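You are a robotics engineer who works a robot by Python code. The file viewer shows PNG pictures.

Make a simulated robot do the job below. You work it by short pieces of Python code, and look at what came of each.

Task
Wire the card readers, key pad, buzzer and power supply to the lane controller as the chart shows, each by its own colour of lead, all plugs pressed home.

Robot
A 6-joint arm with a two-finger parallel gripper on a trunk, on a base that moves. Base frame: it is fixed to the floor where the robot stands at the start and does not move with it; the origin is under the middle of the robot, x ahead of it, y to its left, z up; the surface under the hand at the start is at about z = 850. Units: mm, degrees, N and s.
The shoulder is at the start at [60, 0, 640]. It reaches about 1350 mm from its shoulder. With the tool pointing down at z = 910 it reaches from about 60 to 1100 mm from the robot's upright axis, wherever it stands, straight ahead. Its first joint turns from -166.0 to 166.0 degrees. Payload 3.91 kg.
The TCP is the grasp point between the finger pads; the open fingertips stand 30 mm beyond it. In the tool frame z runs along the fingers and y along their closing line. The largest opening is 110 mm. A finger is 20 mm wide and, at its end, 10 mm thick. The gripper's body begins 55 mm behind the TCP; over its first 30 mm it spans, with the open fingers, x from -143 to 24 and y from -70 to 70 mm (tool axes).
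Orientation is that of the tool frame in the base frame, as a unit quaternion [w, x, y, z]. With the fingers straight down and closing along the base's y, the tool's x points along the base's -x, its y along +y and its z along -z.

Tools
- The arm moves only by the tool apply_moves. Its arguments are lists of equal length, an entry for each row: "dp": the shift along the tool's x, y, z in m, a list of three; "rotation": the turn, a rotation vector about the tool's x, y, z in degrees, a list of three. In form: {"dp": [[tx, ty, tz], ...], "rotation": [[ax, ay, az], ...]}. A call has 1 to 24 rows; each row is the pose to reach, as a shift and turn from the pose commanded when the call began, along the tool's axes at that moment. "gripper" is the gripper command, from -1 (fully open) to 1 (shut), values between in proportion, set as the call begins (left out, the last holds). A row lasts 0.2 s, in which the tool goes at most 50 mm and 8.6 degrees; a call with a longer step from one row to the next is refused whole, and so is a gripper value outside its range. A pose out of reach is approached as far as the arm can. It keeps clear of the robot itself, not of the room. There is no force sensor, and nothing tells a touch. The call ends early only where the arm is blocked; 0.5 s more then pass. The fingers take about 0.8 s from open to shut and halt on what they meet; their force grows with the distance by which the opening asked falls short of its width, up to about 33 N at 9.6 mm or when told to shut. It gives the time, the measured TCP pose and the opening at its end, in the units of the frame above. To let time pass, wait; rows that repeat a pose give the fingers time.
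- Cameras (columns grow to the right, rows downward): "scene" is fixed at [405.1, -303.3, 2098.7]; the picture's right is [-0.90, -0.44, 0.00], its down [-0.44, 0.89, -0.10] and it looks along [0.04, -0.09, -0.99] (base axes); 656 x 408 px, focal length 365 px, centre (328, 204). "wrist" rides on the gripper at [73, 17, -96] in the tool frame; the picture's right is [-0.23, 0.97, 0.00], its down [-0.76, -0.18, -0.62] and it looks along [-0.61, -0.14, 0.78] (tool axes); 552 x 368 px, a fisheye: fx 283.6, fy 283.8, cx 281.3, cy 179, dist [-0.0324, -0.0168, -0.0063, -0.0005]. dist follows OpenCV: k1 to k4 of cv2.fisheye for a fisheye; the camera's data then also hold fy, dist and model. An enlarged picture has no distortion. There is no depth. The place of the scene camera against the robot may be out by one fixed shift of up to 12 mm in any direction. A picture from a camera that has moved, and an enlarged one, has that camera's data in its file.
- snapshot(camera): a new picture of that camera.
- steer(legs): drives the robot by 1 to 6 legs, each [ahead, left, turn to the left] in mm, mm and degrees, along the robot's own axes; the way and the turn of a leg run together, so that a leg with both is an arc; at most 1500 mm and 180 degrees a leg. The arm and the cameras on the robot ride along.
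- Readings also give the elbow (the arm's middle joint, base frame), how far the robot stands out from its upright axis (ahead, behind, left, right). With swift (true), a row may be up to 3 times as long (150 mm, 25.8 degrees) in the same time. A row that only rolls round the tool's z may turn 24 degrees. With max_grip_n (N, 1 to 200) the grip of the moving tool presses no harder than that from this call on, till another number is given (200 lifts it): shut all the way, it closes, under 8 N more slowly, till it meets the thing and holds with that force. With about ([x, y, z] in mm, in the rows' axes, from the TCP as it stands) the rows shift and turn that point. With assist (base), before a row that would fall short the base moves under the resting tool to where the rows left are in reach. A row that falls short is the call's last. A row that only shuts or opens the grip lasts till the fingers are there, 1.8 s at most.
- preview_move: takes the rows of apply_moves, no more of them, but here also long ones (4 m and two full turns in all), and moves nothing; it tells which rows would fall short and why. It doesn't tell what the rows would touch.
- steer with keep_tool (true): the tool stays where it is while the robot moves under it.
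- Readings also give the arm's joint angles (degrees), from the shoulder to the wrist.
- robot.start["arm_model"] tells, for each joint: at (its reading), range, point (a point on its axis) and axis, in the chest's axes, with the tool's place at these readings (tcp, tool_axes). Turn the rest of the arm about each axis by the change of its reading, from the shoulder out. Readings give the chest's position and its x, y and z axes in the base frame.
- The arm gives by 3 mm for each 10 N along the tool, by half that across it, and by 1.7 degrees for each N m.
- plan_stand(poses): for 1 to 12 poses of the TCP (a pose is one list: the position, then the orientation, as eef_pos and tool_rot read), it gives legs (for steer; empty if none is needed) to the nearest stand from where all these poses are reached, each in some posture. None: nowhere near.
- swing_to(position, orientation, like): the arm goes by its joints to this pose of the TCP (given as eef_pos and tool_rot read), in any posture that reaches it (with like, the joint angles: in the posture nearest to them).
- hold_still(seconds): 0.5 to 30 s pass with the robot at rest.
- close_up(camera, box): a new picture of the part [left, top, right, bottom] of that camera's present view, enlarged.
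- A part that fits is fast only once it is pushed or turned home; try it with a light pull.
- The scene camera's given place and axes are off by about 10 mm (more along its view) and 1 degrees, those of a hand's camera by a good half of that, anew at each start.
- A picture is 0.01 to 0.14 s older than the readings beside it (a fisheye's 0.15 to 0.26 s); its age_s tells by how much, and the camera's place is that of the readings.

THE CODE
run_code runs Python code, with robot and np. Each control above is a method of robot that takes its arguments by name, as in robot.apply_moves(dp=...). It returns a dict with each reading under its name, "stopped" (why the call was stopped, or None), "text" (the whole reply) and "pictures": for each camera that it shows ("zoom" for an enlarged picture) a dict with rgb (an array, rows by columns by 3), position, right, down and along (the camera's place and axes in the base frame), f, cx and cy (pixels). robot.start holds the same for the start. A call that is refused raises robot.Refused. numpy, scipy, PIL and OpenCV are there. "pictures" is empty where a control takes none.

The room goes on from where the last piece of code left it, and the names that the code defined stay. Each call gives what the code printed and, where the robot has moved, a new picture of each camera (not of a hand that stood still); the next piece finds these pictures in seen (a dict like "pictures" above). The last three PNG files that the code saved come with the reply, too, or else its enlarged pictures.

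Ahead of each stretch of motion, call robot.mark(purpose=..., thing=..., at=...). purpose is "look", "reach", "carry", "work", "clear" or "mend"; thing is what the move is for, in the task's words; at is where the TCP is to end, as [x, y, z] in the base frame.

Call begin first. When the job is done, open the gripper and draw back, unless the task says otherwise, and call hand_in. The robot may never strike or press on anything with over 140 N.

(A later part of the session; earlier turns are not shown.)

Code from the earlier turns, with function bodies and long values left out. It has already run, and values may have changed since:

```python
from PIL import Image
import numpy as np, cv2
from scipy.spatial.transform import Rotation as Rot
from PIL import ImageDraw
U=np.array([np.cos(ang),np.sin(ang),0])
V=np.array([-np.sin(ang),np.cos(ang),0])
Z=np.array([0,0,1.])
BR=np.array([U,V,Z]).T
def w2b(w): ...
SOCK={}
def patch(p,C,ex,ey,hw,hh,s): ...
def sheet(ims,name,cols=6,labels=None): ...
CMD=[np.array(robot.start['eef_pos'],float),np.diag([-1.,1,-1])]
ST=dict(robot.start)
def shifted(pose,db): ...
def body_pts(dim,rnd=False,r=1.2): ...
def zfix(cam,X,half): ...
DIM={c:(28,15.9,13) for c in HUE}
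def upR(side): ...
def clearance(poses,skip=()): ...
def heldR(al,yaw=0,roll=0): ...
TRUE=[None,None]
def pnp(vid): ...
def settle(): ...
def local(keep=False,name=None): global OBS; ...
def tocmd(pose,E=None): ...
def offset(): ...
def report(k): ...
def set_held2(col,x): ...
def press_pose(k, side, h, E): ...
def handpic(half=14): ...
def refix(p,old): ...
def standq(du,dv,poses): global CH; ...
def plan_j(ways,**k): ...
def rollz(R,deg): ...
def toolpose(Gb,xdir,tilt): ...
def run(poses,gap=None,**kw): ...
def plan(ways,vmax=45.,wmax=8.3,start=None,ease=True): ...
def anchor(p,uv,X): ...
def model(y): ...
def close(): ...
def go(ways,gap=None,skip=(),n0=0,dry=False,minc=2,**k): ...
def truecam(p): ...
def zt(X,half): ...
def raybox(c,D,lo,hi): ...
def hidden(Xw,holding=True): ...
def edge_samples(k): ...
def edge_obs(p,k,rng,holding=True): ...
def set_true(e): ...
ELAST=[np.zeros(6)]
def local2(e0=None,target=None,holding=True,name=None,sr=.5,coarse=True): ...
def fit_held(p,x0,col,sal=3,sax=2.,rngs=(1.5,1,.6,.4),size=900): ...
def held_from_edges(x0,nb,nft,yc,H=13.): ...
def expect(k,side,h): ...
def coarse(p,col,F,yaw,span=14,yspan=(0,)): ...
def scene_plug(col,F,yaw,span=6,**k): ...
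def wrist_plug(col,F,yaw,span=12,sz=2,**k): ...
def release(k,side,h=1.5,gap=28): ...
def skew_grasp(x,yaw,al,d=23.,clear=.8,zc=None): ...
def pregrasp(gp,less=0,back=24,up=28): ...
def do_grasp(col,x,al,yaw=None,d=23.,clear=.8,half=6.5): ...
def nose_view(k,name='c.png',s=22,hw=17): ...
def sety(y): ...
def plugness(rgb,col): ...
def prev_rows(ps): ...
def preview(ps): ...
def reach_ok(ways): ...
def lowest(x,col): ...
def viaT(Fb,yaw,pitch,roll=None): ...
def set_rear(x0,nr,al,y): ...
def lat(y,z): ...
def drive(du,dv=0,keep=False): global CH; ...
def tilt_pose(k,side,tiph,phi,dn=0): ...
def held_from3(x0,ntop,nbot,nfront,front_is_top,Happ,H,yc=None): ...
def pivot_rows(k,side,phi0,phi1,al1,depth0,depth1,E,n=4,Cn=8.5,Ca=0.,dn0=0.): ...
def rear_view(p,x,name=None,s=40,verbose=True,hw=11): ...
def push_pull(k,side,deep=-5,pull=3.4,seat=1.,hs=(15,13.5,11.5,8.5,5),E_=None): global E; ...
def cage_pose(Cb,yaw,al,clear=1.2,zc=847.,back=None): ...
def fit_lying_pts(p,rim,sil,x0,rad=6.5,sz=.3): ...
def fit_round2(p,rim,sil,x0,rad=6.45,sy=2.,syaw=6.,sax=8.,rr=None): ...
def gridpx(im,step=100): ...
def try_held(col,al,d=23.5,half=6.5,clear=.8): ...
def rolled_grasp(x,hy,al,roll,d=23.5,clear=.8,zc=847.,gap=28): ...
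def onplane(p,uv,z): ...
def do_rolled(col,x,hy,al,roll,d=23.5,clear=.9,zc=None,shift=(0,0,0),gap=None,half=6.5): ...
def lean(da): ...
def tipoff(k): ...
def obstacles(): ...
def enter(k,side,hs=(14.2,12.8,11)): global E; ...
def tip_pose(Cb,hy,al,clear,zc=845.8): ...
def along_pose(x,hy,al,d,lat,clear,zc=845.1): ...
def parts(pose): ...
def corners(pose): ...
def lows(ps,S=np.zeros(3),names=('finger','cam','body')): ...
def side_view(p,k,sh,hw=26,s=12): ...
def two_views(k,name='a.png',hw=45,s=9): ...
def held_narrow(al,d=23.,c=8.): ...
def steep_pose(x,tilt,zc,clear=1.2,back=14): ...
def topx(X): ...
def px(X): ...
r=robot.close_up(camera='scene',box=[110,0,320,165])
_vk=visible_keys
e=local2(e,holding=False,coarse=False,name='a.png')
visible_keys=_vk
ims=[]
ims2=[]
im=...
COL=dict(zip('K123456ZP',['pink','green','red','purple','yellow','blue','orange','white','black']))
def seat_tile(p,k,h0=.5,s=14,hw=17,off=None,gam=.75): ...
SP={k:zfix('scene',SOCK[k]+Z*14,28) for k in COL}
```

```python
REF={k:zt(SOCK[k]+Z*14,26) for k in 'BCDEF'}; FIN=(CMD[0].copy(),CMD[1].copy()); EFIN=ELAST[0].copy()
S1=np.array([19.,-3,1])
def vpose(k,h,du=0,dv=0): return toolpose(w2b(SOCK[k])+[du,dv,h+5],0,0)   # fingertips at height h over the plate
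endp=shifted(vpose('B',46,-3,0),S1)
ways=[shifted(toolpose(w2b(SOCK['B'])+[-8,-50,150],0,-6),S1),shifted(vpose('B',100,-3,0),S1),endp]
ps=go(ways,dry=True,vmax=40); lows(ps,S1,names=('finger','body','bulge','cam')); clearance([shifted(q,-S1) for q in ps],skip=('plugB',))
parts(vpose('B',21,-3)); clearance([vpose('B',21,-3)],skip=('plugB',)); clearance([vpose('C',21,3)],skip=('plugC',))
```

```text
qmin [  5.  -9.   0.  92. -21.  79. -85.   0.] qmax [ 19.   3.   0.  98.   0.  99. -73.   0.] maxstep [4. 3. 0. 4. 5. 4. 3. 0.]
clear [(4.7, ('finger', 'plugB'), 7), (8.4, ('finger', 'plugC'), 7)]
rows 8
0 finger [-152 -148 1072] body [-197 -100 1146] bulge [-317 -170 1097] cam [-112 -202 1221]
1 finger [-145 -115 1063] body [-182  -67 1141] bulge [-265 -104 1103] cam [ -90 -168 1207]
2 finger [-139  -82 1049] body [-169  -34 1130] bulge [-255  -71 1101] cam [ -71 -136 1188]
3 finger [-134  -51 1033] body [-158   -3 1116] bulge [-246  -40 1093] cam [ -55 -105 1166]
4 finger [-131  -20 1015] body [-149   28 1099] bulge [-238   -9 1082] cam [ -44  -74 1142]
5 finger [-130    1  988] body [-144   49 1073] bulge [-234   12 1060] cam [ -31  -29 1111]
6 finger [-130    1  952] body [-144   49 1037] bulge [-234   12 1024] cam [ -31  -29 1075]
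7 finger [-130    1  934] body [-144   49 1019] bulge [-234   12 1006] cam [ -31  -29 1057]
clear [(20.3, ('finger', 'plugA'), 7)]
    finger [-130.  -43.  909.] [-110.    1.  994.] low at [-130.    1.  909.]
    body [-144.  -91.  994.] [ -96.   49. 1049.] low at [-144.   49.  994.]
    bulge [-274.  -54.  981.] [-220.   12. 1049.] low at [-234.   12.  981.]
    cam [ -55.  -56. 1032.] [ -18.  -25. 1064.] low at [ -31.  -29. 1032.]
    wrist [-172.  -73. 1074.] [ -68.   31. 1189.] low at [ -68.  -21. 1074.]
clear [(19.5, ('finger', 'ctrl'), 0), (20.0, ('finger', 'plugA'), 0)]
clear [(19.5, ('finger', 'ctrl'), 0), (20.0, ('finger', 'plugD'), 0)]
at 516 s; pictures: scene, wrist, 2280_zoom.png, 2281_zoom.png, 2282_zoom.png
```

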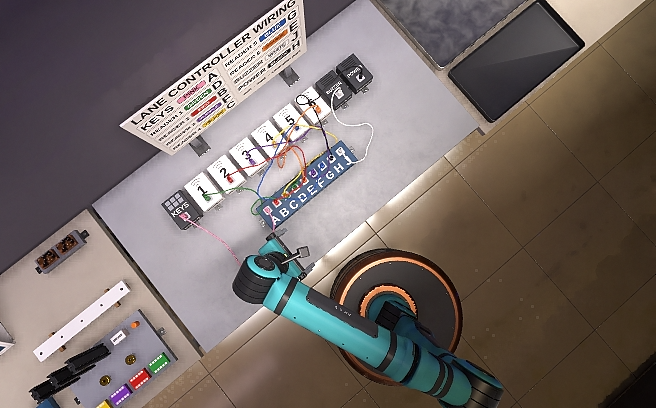

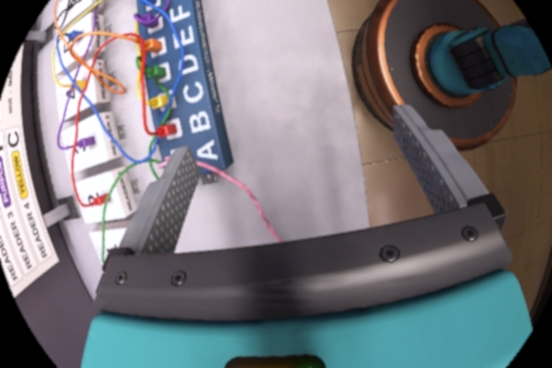

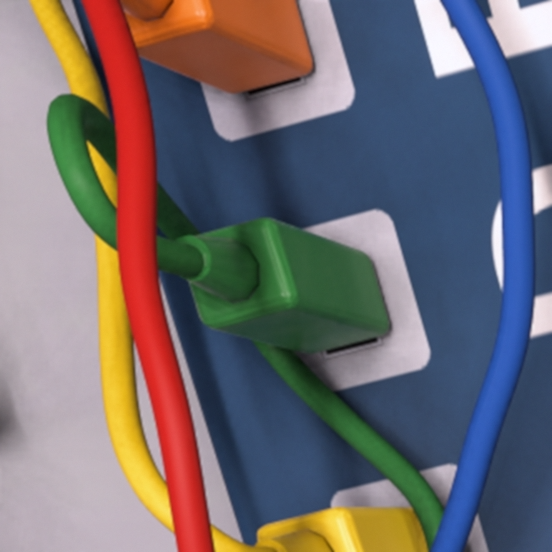

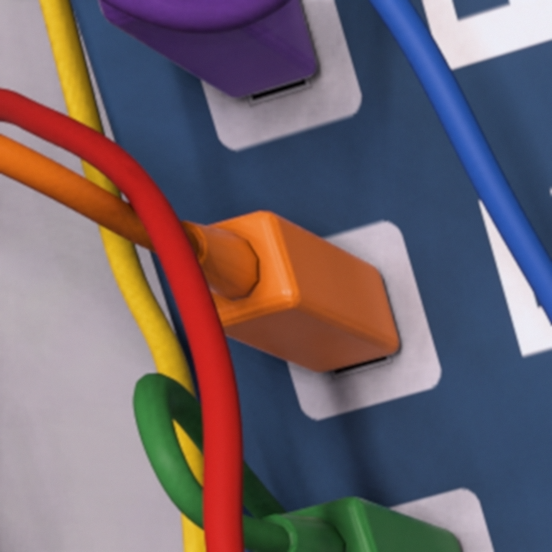

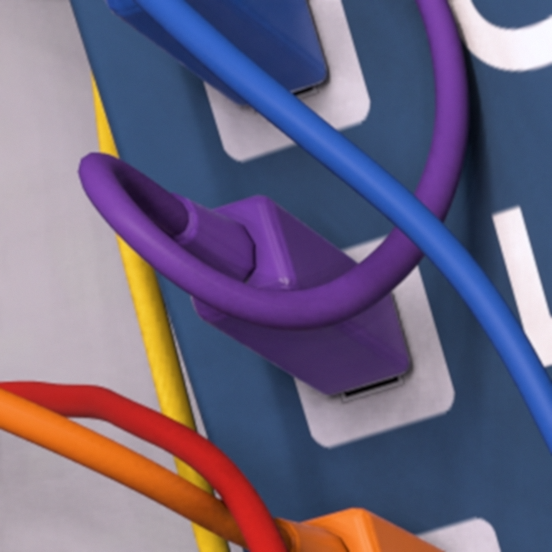

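```python
robot.mark(purpose='mend',thing='red plug in port B, standing 2 mm proud',at=[float(v) for v in shifted(vpose('B',21,-3),S1)[0]])
run(ps,gap=26); settle()
e=local2(np.r_[BR@-S1,0,0,0],holding=False,coarse=False,name='a.png'); 
def tipat(k):
    T=TRUE[0]+TRUE[1]@np.array([0,-.3,30.]); b=(T-SOCK[k])@BR; print('fingertip-sock',b.round(2),'gap',ST['finger_gap']); return b
tipat('B')
ims=[]
for k in 'ABCD':
    try: ims.append(seat_tile(zt(SOCK[k]+Z*14,26),k,s=11,hw=21))
    except Exception as ex: print(k,ex)
sheet(ims,'b.png',4)
```

```text
t 518.3 tcp [-109.48  -27.31  966.1 ] err [-8.74 -3.47  1.44] rot [-0.07  0.32  0.23] gap 25.9 q [18.2, 2.7, 0.0, 98.1, 0.3, 79.2, -84.8] 
t 518.8 tcp [-109.61  -27.26  966.2 ] err [-8.88 -3.42  1.54] rot [-0.07  0.32  0.39] gap 25.9 q [18.1, 2.7, 0.0, 98.1, 0.3, 79.2, -84.8] 
true-cmd [-15.6    3.49  -1.17] rot [0.4  0.31 0.01] holes [] edges {'A': (10, 0.12), 'B': (4, 0.06), 'C': (9, 0.07), '2': (19, 0.09), '3': (22, 0.04), '4': (15, 0.14)} sd [0.07 0.12 0.24]
fingertip-sock [ 0.37  0.82 45.83] gap 25.9
at 519 s; pictures: scene, wrist, a.png, b.png
```

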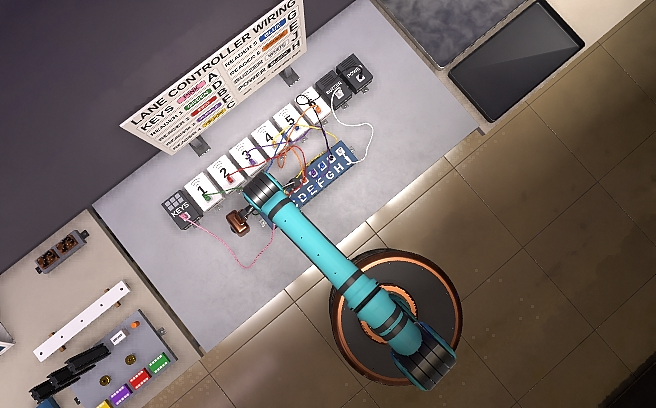

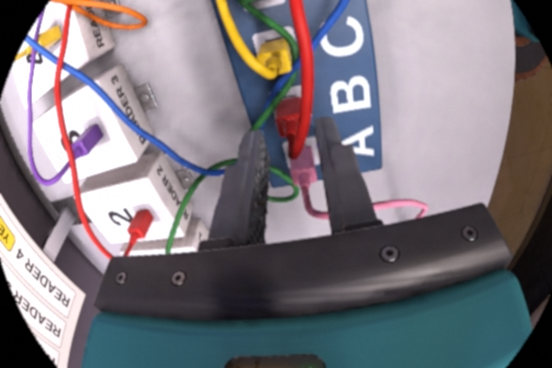

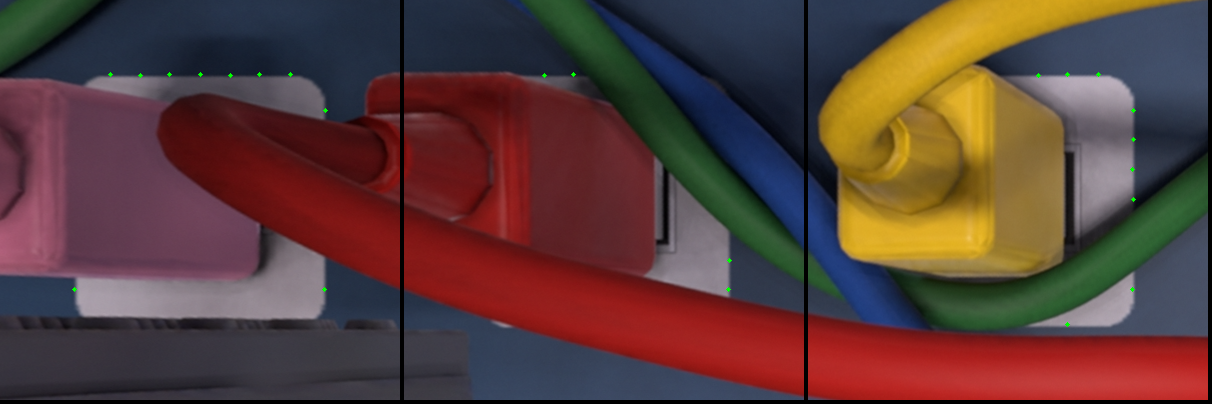

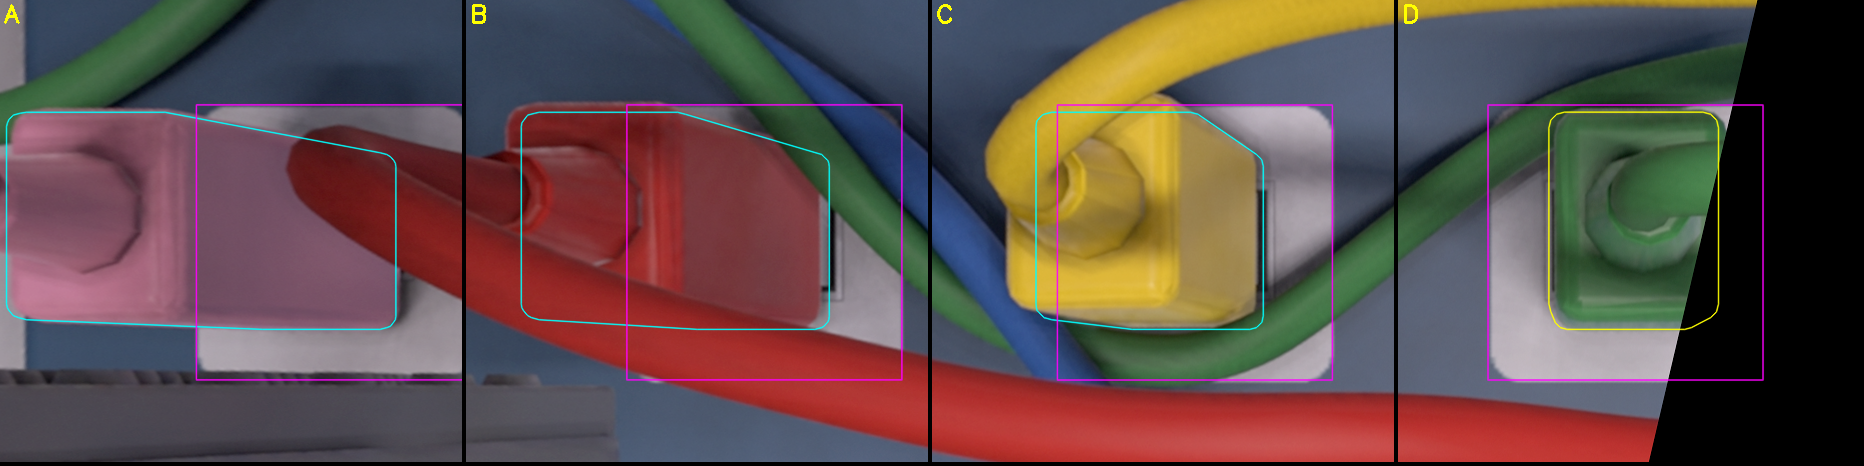

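```python
def vcmd(k,h,du,dv,Ev):
    P,R=vpose(k,h,du,dv); dP,dR=Ev; G=P+R@np.array([0,0,30.]); R2=dR.T@R
    return (G-dP-R2@np.array([0,-.3,30.]),R2)
def voff(): return ((TRUE[0]+TRUE[1]@np.array([0,-.3,30.]))-(CMD[0]+CMD[1]@np.array([0,-.3,30.])),TRUE[1]@CMD[1].T)
Ev=voff()
ps=plan([vcmd('B',22,-3,.3,Ev)],vmax=12); assert preview(ps); run(ps,gap=22)
close(); settle()
local2(holding=False,coarse=False,name='a.png'); b0=tipat('B')
ims=[]
for k in 'ABC':
    try: ims.append(seat_tile(zt(SOCK[k]+Z*14,26),k,s=14,hw=21))
    except Exception as ex: print(k,ex)
sheet(ims,'b.png',3)
```

```text
t 519.9 tcp [-113.34  -26.52  942.4 ] err [-9.07 -2.36  1.57] rot [0.17 0.6  0.24] gap 21.6 q [17.8, 3.0, 0.0, 100.3, 0.3, 76.8, -84.5] 
t 520.5 tcp [-113.34  -25.53  941.6 ] err [-9.08 -1.37  0.77] rot [-0.21  0.02  0.3 ] gap 14.7 q [17.6, 3.2, 0.0, 100.0, -0.1, 77.2, -84.2] 
t 521.0 tcp [-113.34  -25.53  941.6 ] err [-9.08 -1.37  0.77] rot [-0.21  0.02  0.3 ] gap 14.7 q [17.6, 3.2, 0.0, 100.0, -0.1, 77.2, -84.2] 
true-cmd [-16.04   3.74  -1.78] rot [0.25 0.16 0.02] holes [] edges {'B': (1, 0.15), 'C': (8, 0.07), '2': (19, 0.05), '3': (23, 0.04), '4': (14, 0.07)} sd [0.09 0.11 0.43]
fingertip-sock [-3.42  0.53 21.39] gap 14.7
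at 521 s; pictures: scene, wrist, a.png, b.png
```

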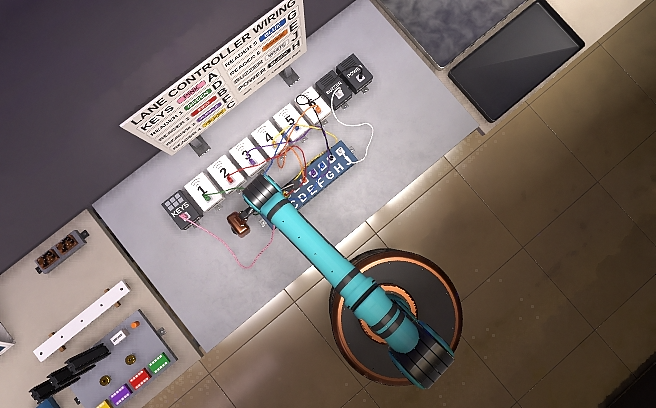

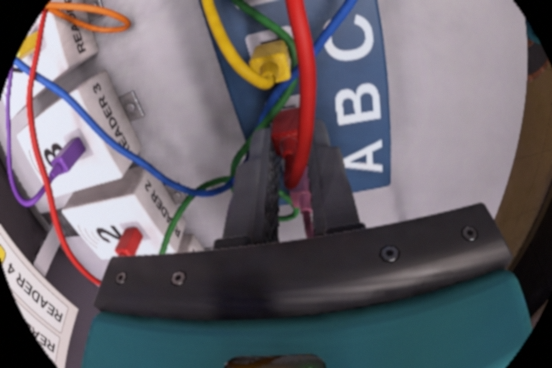

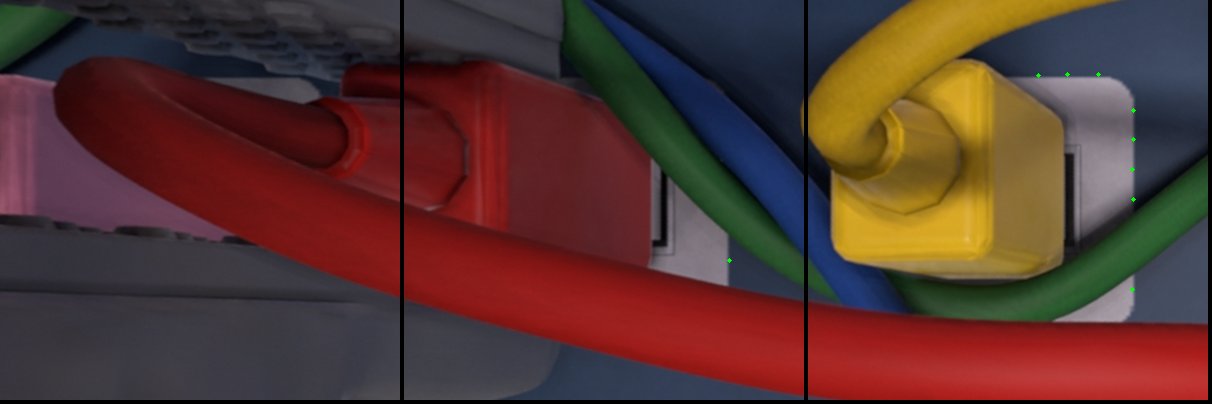

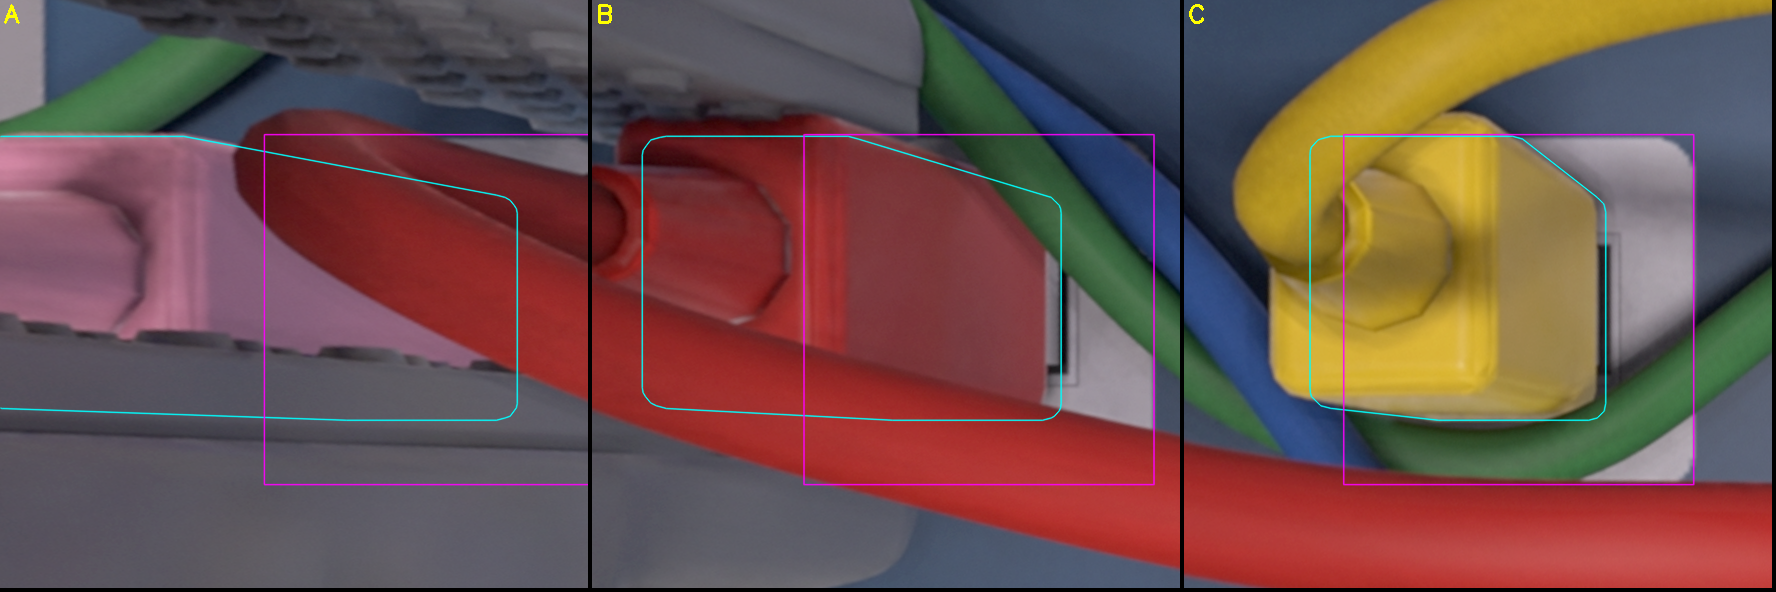

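```python
robot.mark(purpose='work',thing='red plug home in port B',at=[float(v) for v in CMD[0]-Z*2])
G0=(CMD[0].copy(),CMD[1].copy()); e0=ELAST[0].copy()
run([shifted(G0,[0,0,-d]) for d in (3,6,8)]); settle()
ee=e0.copy(); ee[2]+=7
local2(ee,holding=False,coarse=False,name='a.png'); b1=tipat('B'); print('sank',b0[2]-b1[2])
sheet([seat_tile(zt(SOCK[k]+Z*14,26),k,s=14,hw=21) for k in 'BC'],'b.png',3)
```

```text
t 521.9 tcp [-114.08  -26.08  939.9 ] err [-9.82 -1.92  7.07] rot [-0.11 -0.04  0.3 ] gap 14.7 q [17.6, 3.2, 0.0, 100.2, -0.2, 76.9, -84.2] 
t 522.4 tcp [-114.17  -26.12  939.8 ] err [-9.91 -1.96  6.97] rot [-0.11 -0.04  0.3 ] gap 14.7 q [17.6, 3.3, 0.0, 100.2, -0.3, 76.9, -84.1] 
true-cmd [-16.1    3.54   4.28] rot [0.36 0.07 0.02] holes [] edges {'B': (1, 0.11), 'C': (7, 0.07), '2': (19, 0.03), '3': (23, 0.04), '4': (14, 0.06)} sd [0.1  0.12 0.42]
fingertip-sock [-3.47  0.35 19.45] gap 14.7
sank 1.9363962633323126
at 522 s; pictures: scene, wrist, a.png, b.png
```

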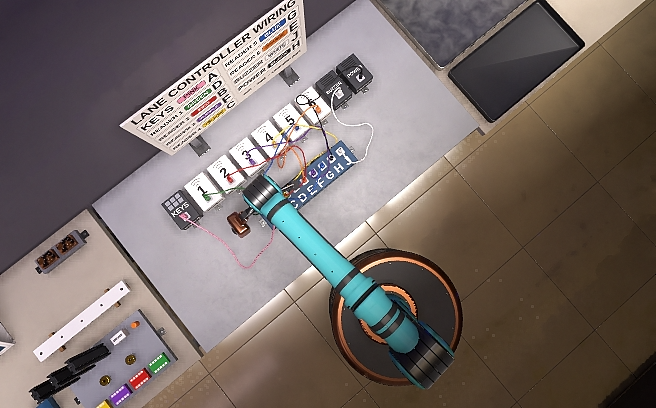

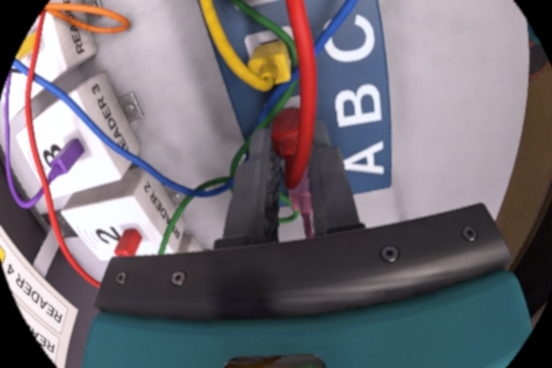

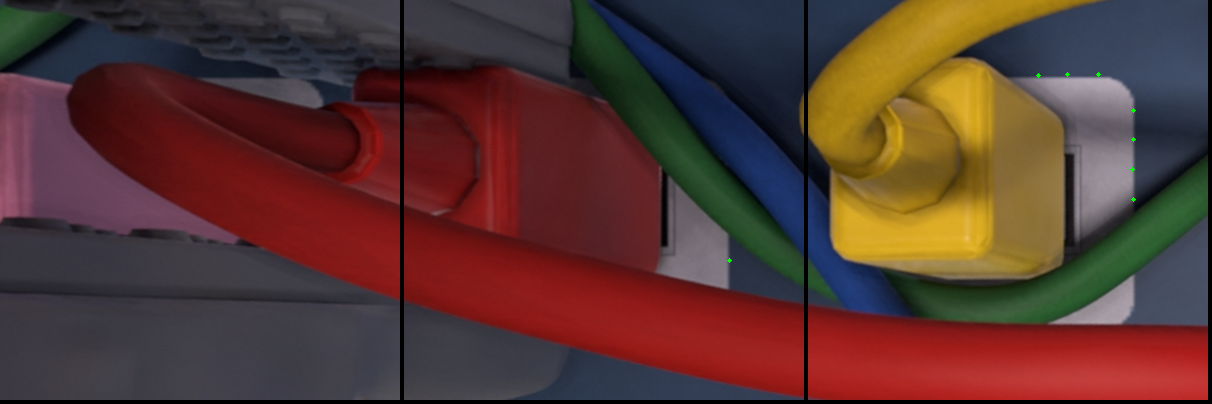

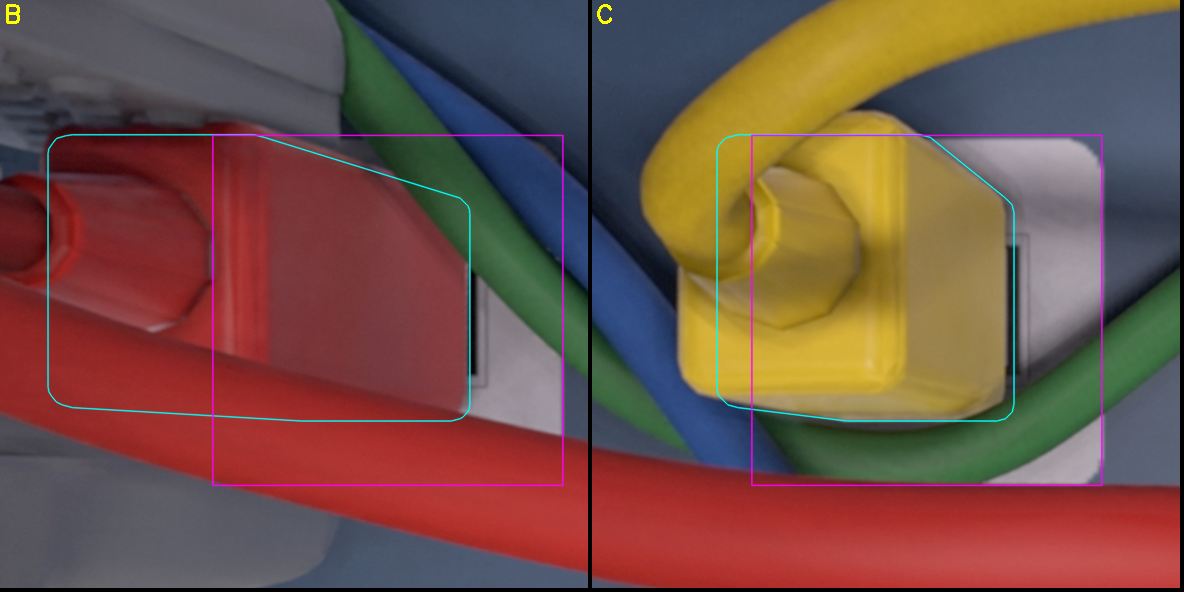

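```python
run([shifted(G0,[0,0,d]) for d in (-4,-1.5,0)]); settle()
ee=e0.copy(); ee[2]-=1.9
local2(ee,holding=False,coarse=False); b2=tipat('B'); print('below the first height by',b0[2]-b2[2])
sheet([seat_tile(zt(SOCK[k]+Z*14,26),k,s=14,hw=21) for k in 'BC'],'b.png',3)
```

```text
t 523.6 tcp [-113.82  -26.18  940.  ] err [-9.55 -2.02 -0.83] rot [-0.18  0.27  0.4 ] gap 14.7 q [17.8, 3.1, 0.0, 100.3, 0.1, 76.9, -84.4] 
t 524.1 tcp [-113.88  -26.54  940.4 ] err [-9.61 -2.38 -0.43] rot [0.14 0.34 0.4 ] gap 14.6 q [17.7, 2.9, 0.0, 100.4, 0.0, 76.7, -84.4] 
true-cmd [-16.     3.35  -3.45] rot [0.56 0.33 0.03] holes [] edges {'B': (2, 0.09), 'C': (8, 0.05), '2': (19, 0.04), '3': (23, 0.03), '4': (14, 0.05)} sd [0.09 0.11 0.37]
fingertip-sock [-3.4   0.17 19.72] gap 14.6
below the first height by 1.6663237774560002
at 524 s; pictures: scene, wrist, b.png
```

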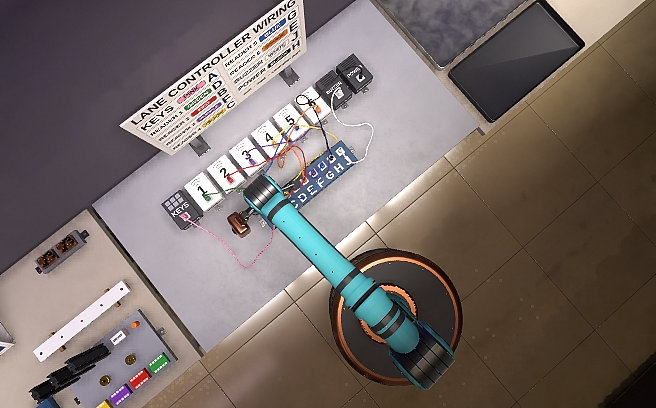

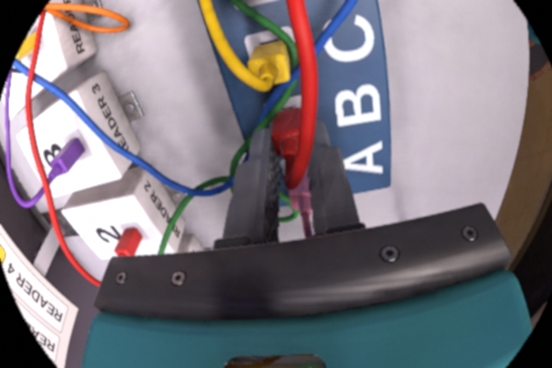

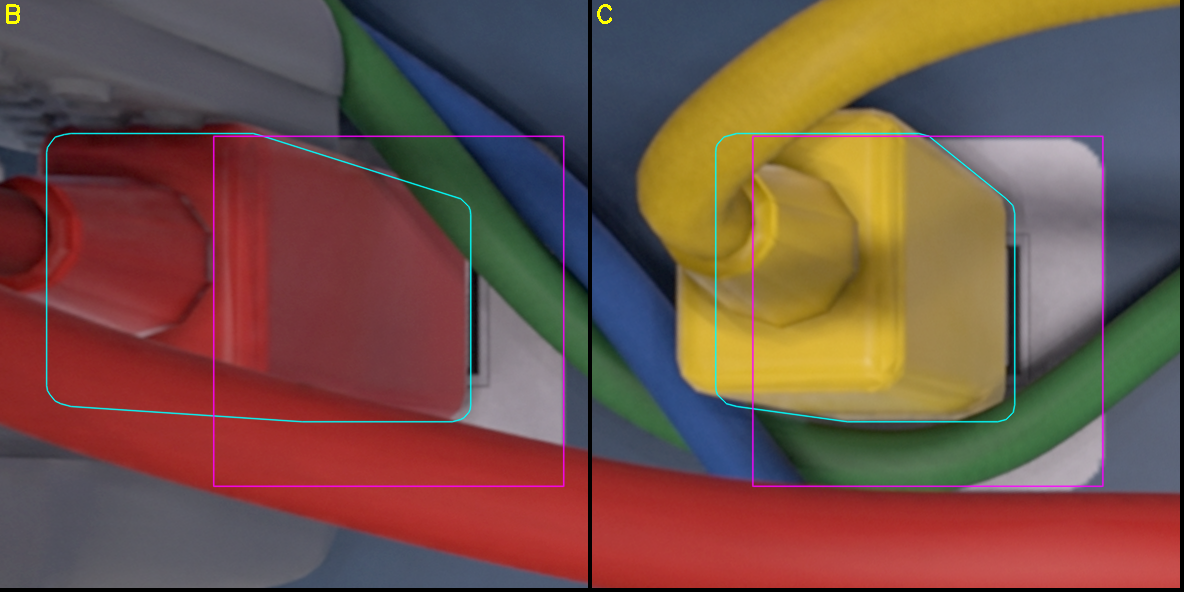

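```python
robot.mark(purpose='mend',thing='yellow plug in port C, standing proud',at=[float(v) for v in vcmd('C',22,1,1.3,Ev)[0]])
run([shifted(G0,[0,0,-1.7])],gap=25)
ways=[vcmd('B',40,0,.3,Ev),vcmd('B',45,20,.8,Ev),vcmd('C',39,1,1.3,Ev)]
ps=plan(ways,vmax=16); assert preview(ps); run(ps); settle()
local2(e0,holding=False,coarse=False,name='a.png'); tipat('C')
ims=[]
for k in 'BCD':
    try: ims.append(seat_tile(zt(SOCK[k]+Z*14,26),k,s=14,hw=21))
    except Exception as ex: print(k,ex)
sheet(ims,'b.png',3)
```

```text
t 525.7 tcp [-113.27  -26.92  941.  ] err [-9.   -2.76  1.87] rot [-0.11  0.37  0.4 ] gap 24.7 q [17.7, 3.0, 0.0, 100.3, 0.0, 76.9, -84.4] 
t 527.3 tcp [-69.23 -26.2  958.4 ] err [-8.97 -3.06  0.57] rot [-0.05  0.47  0.4 ] gap 24.7 q [21.8, 2.6, 0.0, 98.9, 0.1, 78.6, -88.5] 
t 527.8 tcp [-69.26 -25.89 958.1 ] err [-9.   -2.75  0.27] rot [-0.11  0.37  0.4 ] gap 24.7 q [21.8, 2.6, 0.0, 98.9, 0.0, 78.6, -88.4] 
true-cmd [-14.84   2.97  -1.91] rot [0.54 0.45 0.04] holes [] edges {'A': (6, 0.06), 'B': (2, 0.06), 'C': (9, 0.06), 'D': (5, 0.04), '2': (7, 0.03), '3': (20, 0.11), '4': (19, 0.07)} sd [0.07 0.14 0.44]
fingertip-sock [ 1.75  0.8  38.26] gap 24.7
at 528 s; pictures: scene, wrist, a.png, b.png
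```

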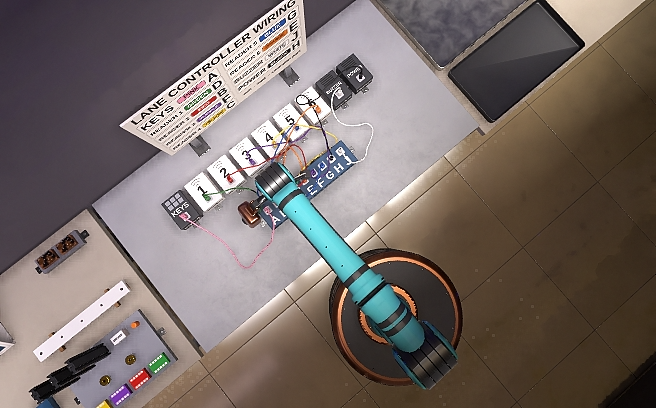

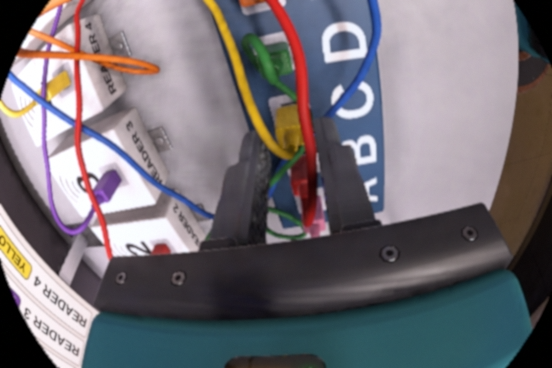

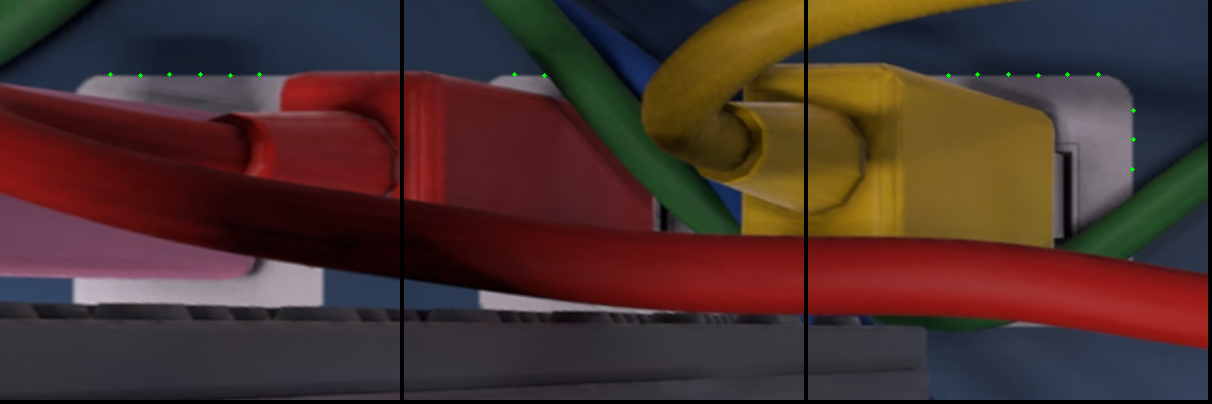

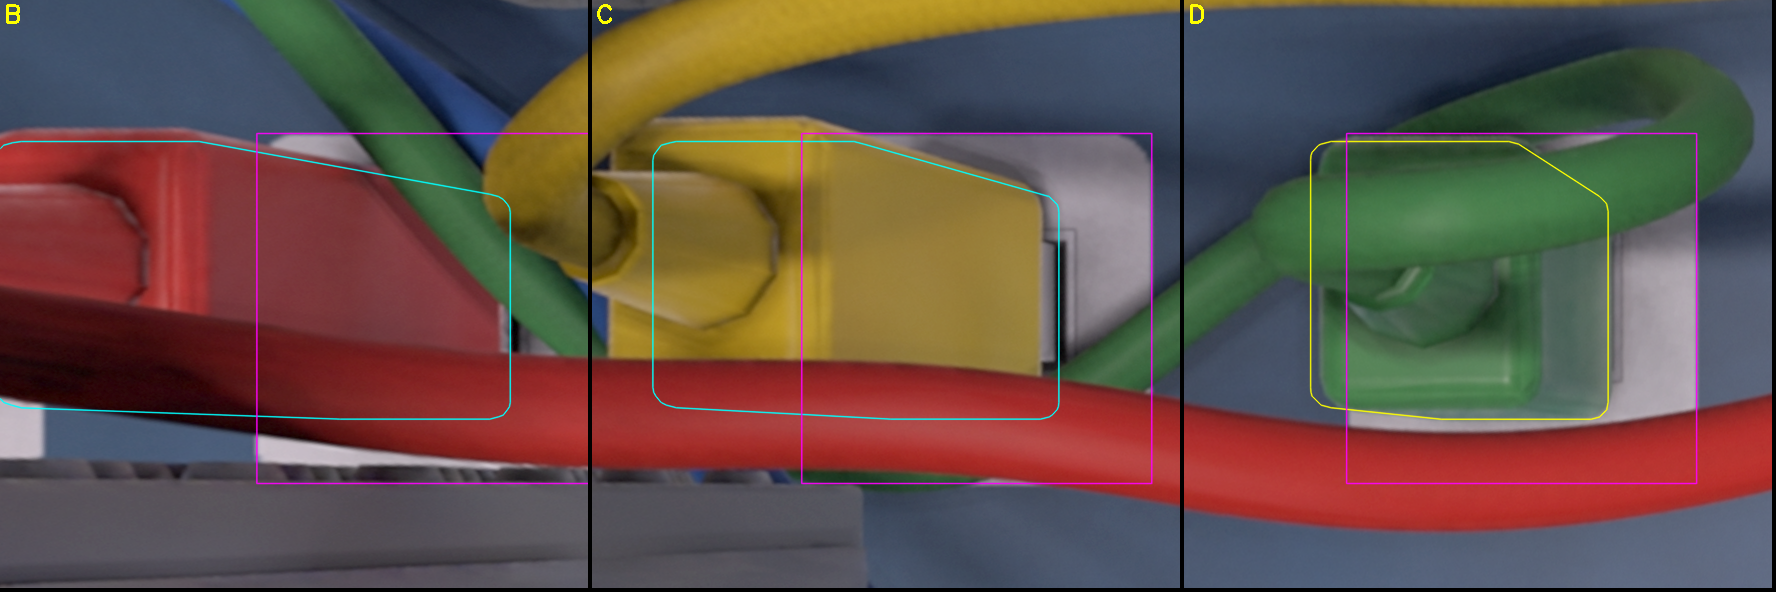

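```python
Ev=voff()
ps=plan([vcmd('C',22.5,1,1.4,Ev)],vmax=10); assert preview(ps); run(ps,gap=21.5)
close(); settle()
local2(holding=False,coarse=False); c0=tipat('C'); GC=(CMD[0].copy(),CMD[1].copy()); eC=ELAST[0].copy()
t0=seat_tile(zt(SOCK['C']+Z*14,26),'C',s=14,hw=21)
robot.mark(purpose='work',thing='yellow plug home in port C',at=[float(v) for v in CMD[0]-Z*2])
run([shifted(GC,[0,0,1.8])]); settle()
local2(eC,holding=False,coarse=False); c1=tipat('C'); print('rose',c1[2]-c0[2])
t1=seat_tile(zt(SOCK['C']+Z*14,26),'C',s=14,hw=21)
sheet([t0,t1],'b.png',2)
```

```text
t 528.7 tcp [-70.21 -25.   943.6 ] err [-9.12 -2.53  1.53] rot [0.03 0.51 0.43] gap 22.0 q [21.7, 3.0, 0.0, 100.1, 0.0, 77.2, -88.4] 
t 529.4 tcp [-70.36 -25.39 943.5 ] err [-9.27 -2.93  1.43] rot [-0.19  0.37  0.27] gap 15.0 q [21.7, 3.0, 0.0, 100.1, 0.0, 77.4, -88.4] 
t 529.9 tcp [-70.36 -25.39 943.5 ] err [-9.27 -2.93  1.43] rot [-0.09  0.31  0.27] gap 15.0 q [21.7, 3.0, 0.0, 100.1, 0.0, 77.4, -88.3] 
true-cmd [-15.13   3.15  -2.25] rot [0.45 0.45 0.06] holes [] edges {'A': (4, 0.03), 'B': (1, 0.02), 'C': (10, 0.03), 'D': (11, 0.03), '3': (20, 0.08), '4': (16, 0.08), '5': (2, 0.01)} sd [0.06 0.14 0.37]
fingertip-sock [ 0.71  1.57 22.16] gap 15.0
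t 530.3 tcp [-70.36 -25.39 943.5 ] err [-9.27 -2.93 -0.37] rot [-0.09  0.31  0.27] gap 15.0 q [21.7, 3.0, 0.0, 100.1, 0.0, 77.4, -88.3] 
t 530.8 tcp [-70.36 -25.39 943.5 ] err [-9.27 -2.93 -0.37] rot [-0.09  0.31  0.27] gap 15.0 q [21.7, 3.0, 0.0, 100.1, 0.0, 77.5, -88.3] 
true-cmd [-15.13   3.16  -4.  ] rot [0.38 0.44 0.07] holes [] edges {'A': (4, 0.03), 'B': (1, 0.02), 'C': (10, 0.01), 'D': (11, 0.04), '3': (20, 0.07), '4': (16, 0.08), '5': (2, 0.01)} sd [0.06 0.14 0.37]
fingertip-sock [ 0.71  1.57 22.21] gap 15.0
rose 0.04857278336510262
at 531 s; pictures: scene, wrist, b.png
```

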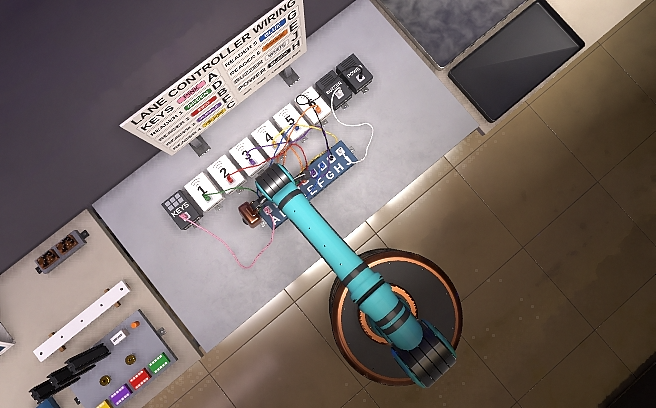

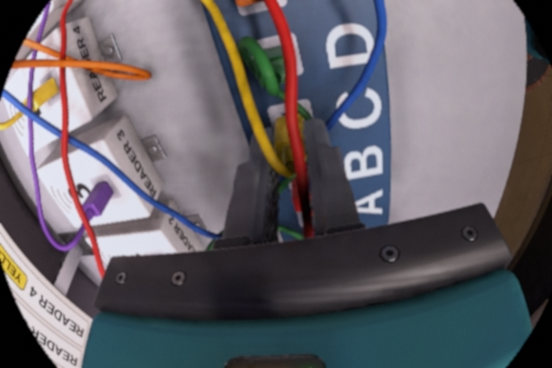

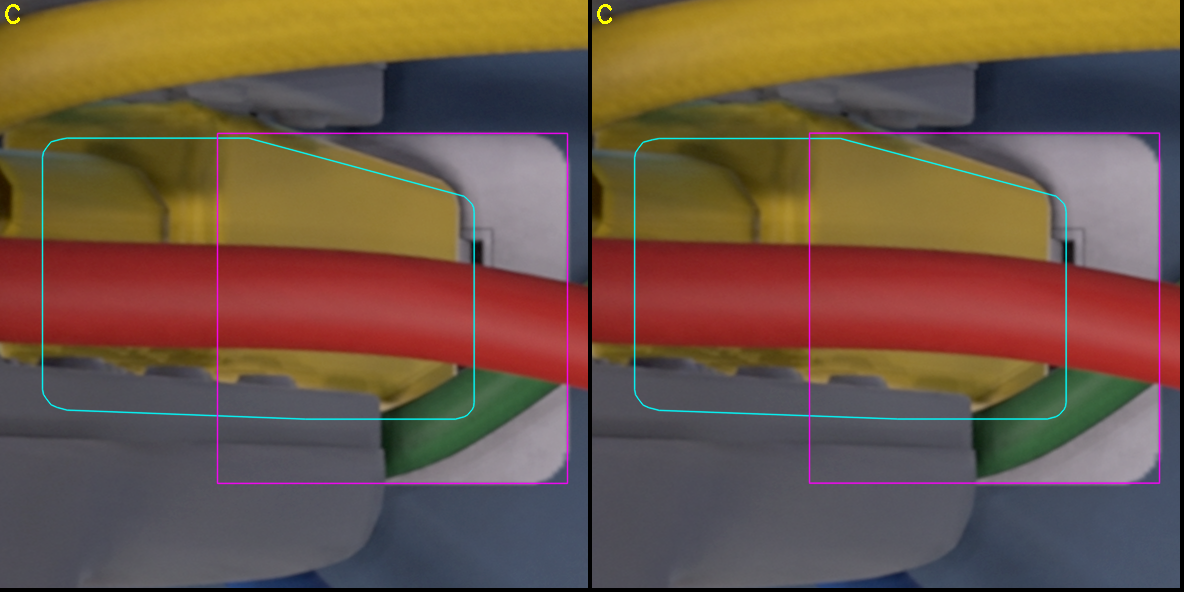

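```python
ts=[]
for d in (3,5.5,9):
    run([shifted(GC,[0,0,-d])]); settle()
    ee=eC.copy(); ee[2]+=d-1
    local2(ee,holding=False,coarse=False); c2=tipat('C'); s=c0[2]-c2[2]; print('asked',d,'sank %.2f force ~%.0f N'%(s,(d-s)/.3))
    ts.append(seat_tile(zt(SOCK['C']+Z*14,26),'C',s=14,hw=21))
sheet(ts,'b.png',3)
```

```text
t 531.4 tcp [-70.37 -25.62 943.5 ] err [-9.28 -3.15  4.43] rot [0.06 0.35 0.43] gap 15.0 q [21.7, 3.0, 0.0, 100.1, 0.0, 77.3, -88.3] 
t 531.9 tcp [-70.46 -25.66 943.5 ] err [-9.37 -3.19  4.43] rot [-0.03  0.41  0.43] gap 15.0 q [21.6, 3.0, 0.0, 100.1, -0.1, 77.3, -88.3] 
true-cmd [-15.15   2.97   0.76] rot [0.51 0.42 0.05] holes [] edges {'A': (4, 0.02), 'B': (1, 0.01), 'C': (10, 0.01), 'D': (11, 0.04), '3': (20, 0.06), '4': (16, 0.06), '5': (2, 0.01)} sd [0.06 0.14 0.37]
fingertip-sock [ 0.69  1.39 22.17] gap 15.0
asked 3 sank -0.02 force ~10 N
t 532.5 tcp [-70.02 -24.69 941.6 ] err [-8.93 -2.23  5.03] rot [-0.03  0.41  0.43] gap 14.9 q [21.6, 3.0, 0.0, 100.2, -0.1, 77.2, -88.3] 
t 533.0 tcp [-70.02 -24.69 941.5 ] err [-8.93 -2.23  4.93] rot [-0.03  0.41  0.43] gap 14.9 q [21.6, 3.0, 0.0, 100.2, -0.1, 77.2, -88.2] 
true-cmd [-15.2    2.78   2.32] rot [0.52 0.38 0.05] holes [] edges {'A': (3, 0.02), 'B': (1, 0.01), 'C': (10, 0.01), 'D': (11, 0.04), '3': (20, 0.05), '4': (16, 0.06), '5': (1, 0.0)} sd [0.06 0.14 0.37]
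fingertip-sock [ 0.64  1.2  21.23] gap 14.9
asked 5.5 sank 0.93 force ~15 N
t 533.5 tcp [-69.99 -25.01 941.2 ] err [-8.9  -2.54  8.13] rot [0.06 0.35 0.43] gap 14.9 q [21.6, 3.0, 0.0, 100.3, -0.1, 77.0, -88.2] 
t 534.0 tcp [-69.94 -25.1  941.1 ] err [-8.86 -2.64  8.03] rot [0.06 0.35 0.43] gap 14.9 q [21.6, 3.1, 0.0, 100.3, -0.1, 77.1, -88.3] 
true-cmd [-15.18   2.45   5.43] rot [0.59 0.42 0.03] holes [] edges {'A': (3, 0.02), 'B': (1, 0.01), 'C': (10, 0.01), 'D': (11, 0.04), '3': (20, 0.06), '4': (14, 0.08), '5': (1, 0.02)} sd [0.06 0.14 0.38]
fingertip-sock [ 0.66  0.88 20.84] gap 14.9
asked 9 sank 1.31 force ~26 N
at 534 s; pictures: scene, wrist, b.png
```

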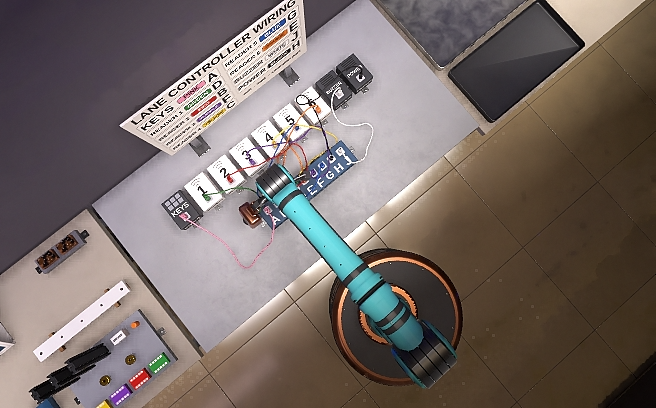

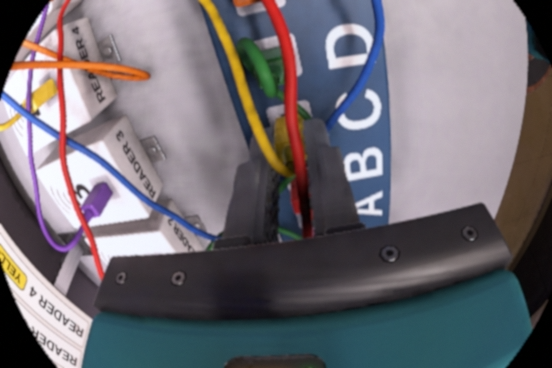

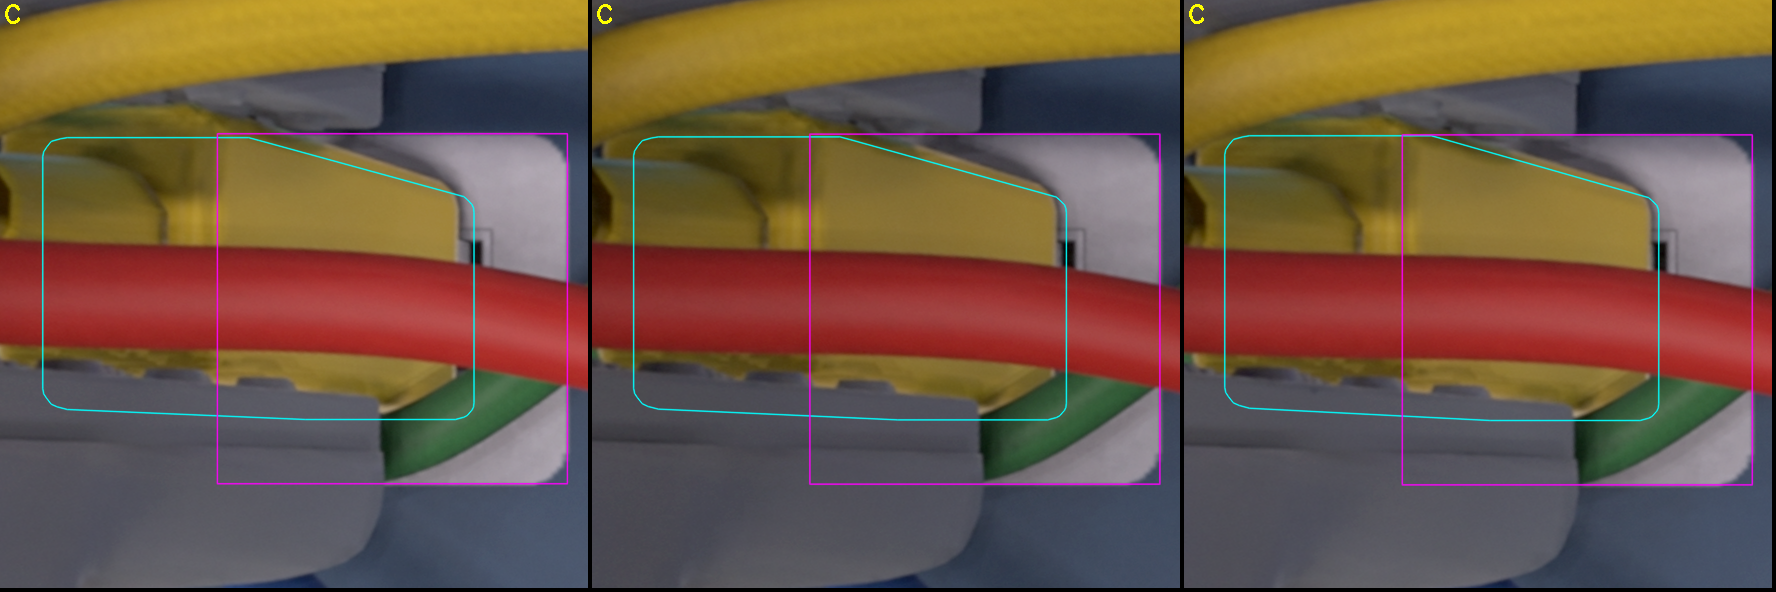

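```python
piv=SOCK['C']-Z*4-(BR@np.array([-15.15,3,-2.25]))
def rot_about(pose,rv,c):
    Q=Rot.from_rotvec(np.radians(rv)).as_matrix(); return (c+Q@(pose[0]-c),Q@pose[1])
rv=V*3.2+U*1.0
ps=[shifted(rot_about(GC,rv*f,piv),[0,0,-9.3]) for f in (.35,.7,1.)]
assert preview(ps); run(ps); settle()
ee=eC.copy(); ee[2]+=7.5
local2(ee,holding=False,coarse=False,name='a.png'); c3=tipat('C'); print('sank',c0[2]-c3[2])
sheet([ts[-1],seat_tile(zt(SOCK['C']+Z*14,26),'C',s=14,hw=21)],'b.png',2)
```

```text
t 535.0 tcp [-68.16 -26.16 942.2 ] err [-10.2   -2.72   9.53] rot [-0.14  0.05  0.32] gap 14.9 q [22.9, 2.7, 0.0, 100.8, 3.0, 76.2, -90.3] 
t 535.5 tcp [-68.02 -26.21 942.2 ] err [-10.07  -2.77   9.53] rot [-0.14  0.05  0.32] gap 14.9 q [22.9, 2.7, 0.0, 100.8, 3.1, 76.1, -90.3] 
true-cmd [-15.3    2.51   5.35] rot [0.4  0.23 0.1 ] holes [] edges {'A': (4, 0.05), 'B': (1, 0.01), 'C': (8, 0.02), 'D': (11, 0.02), '3': (20, 0.08), '4': (10, 0.12)} sd [0.07 0.15 0.41]
fingertip-sock [ 2.02  0.46 20.4 ] gap 14.9
sank 1.7572242991661824
at 535 s; pictures: scene, wrist, a.png, b.png
```

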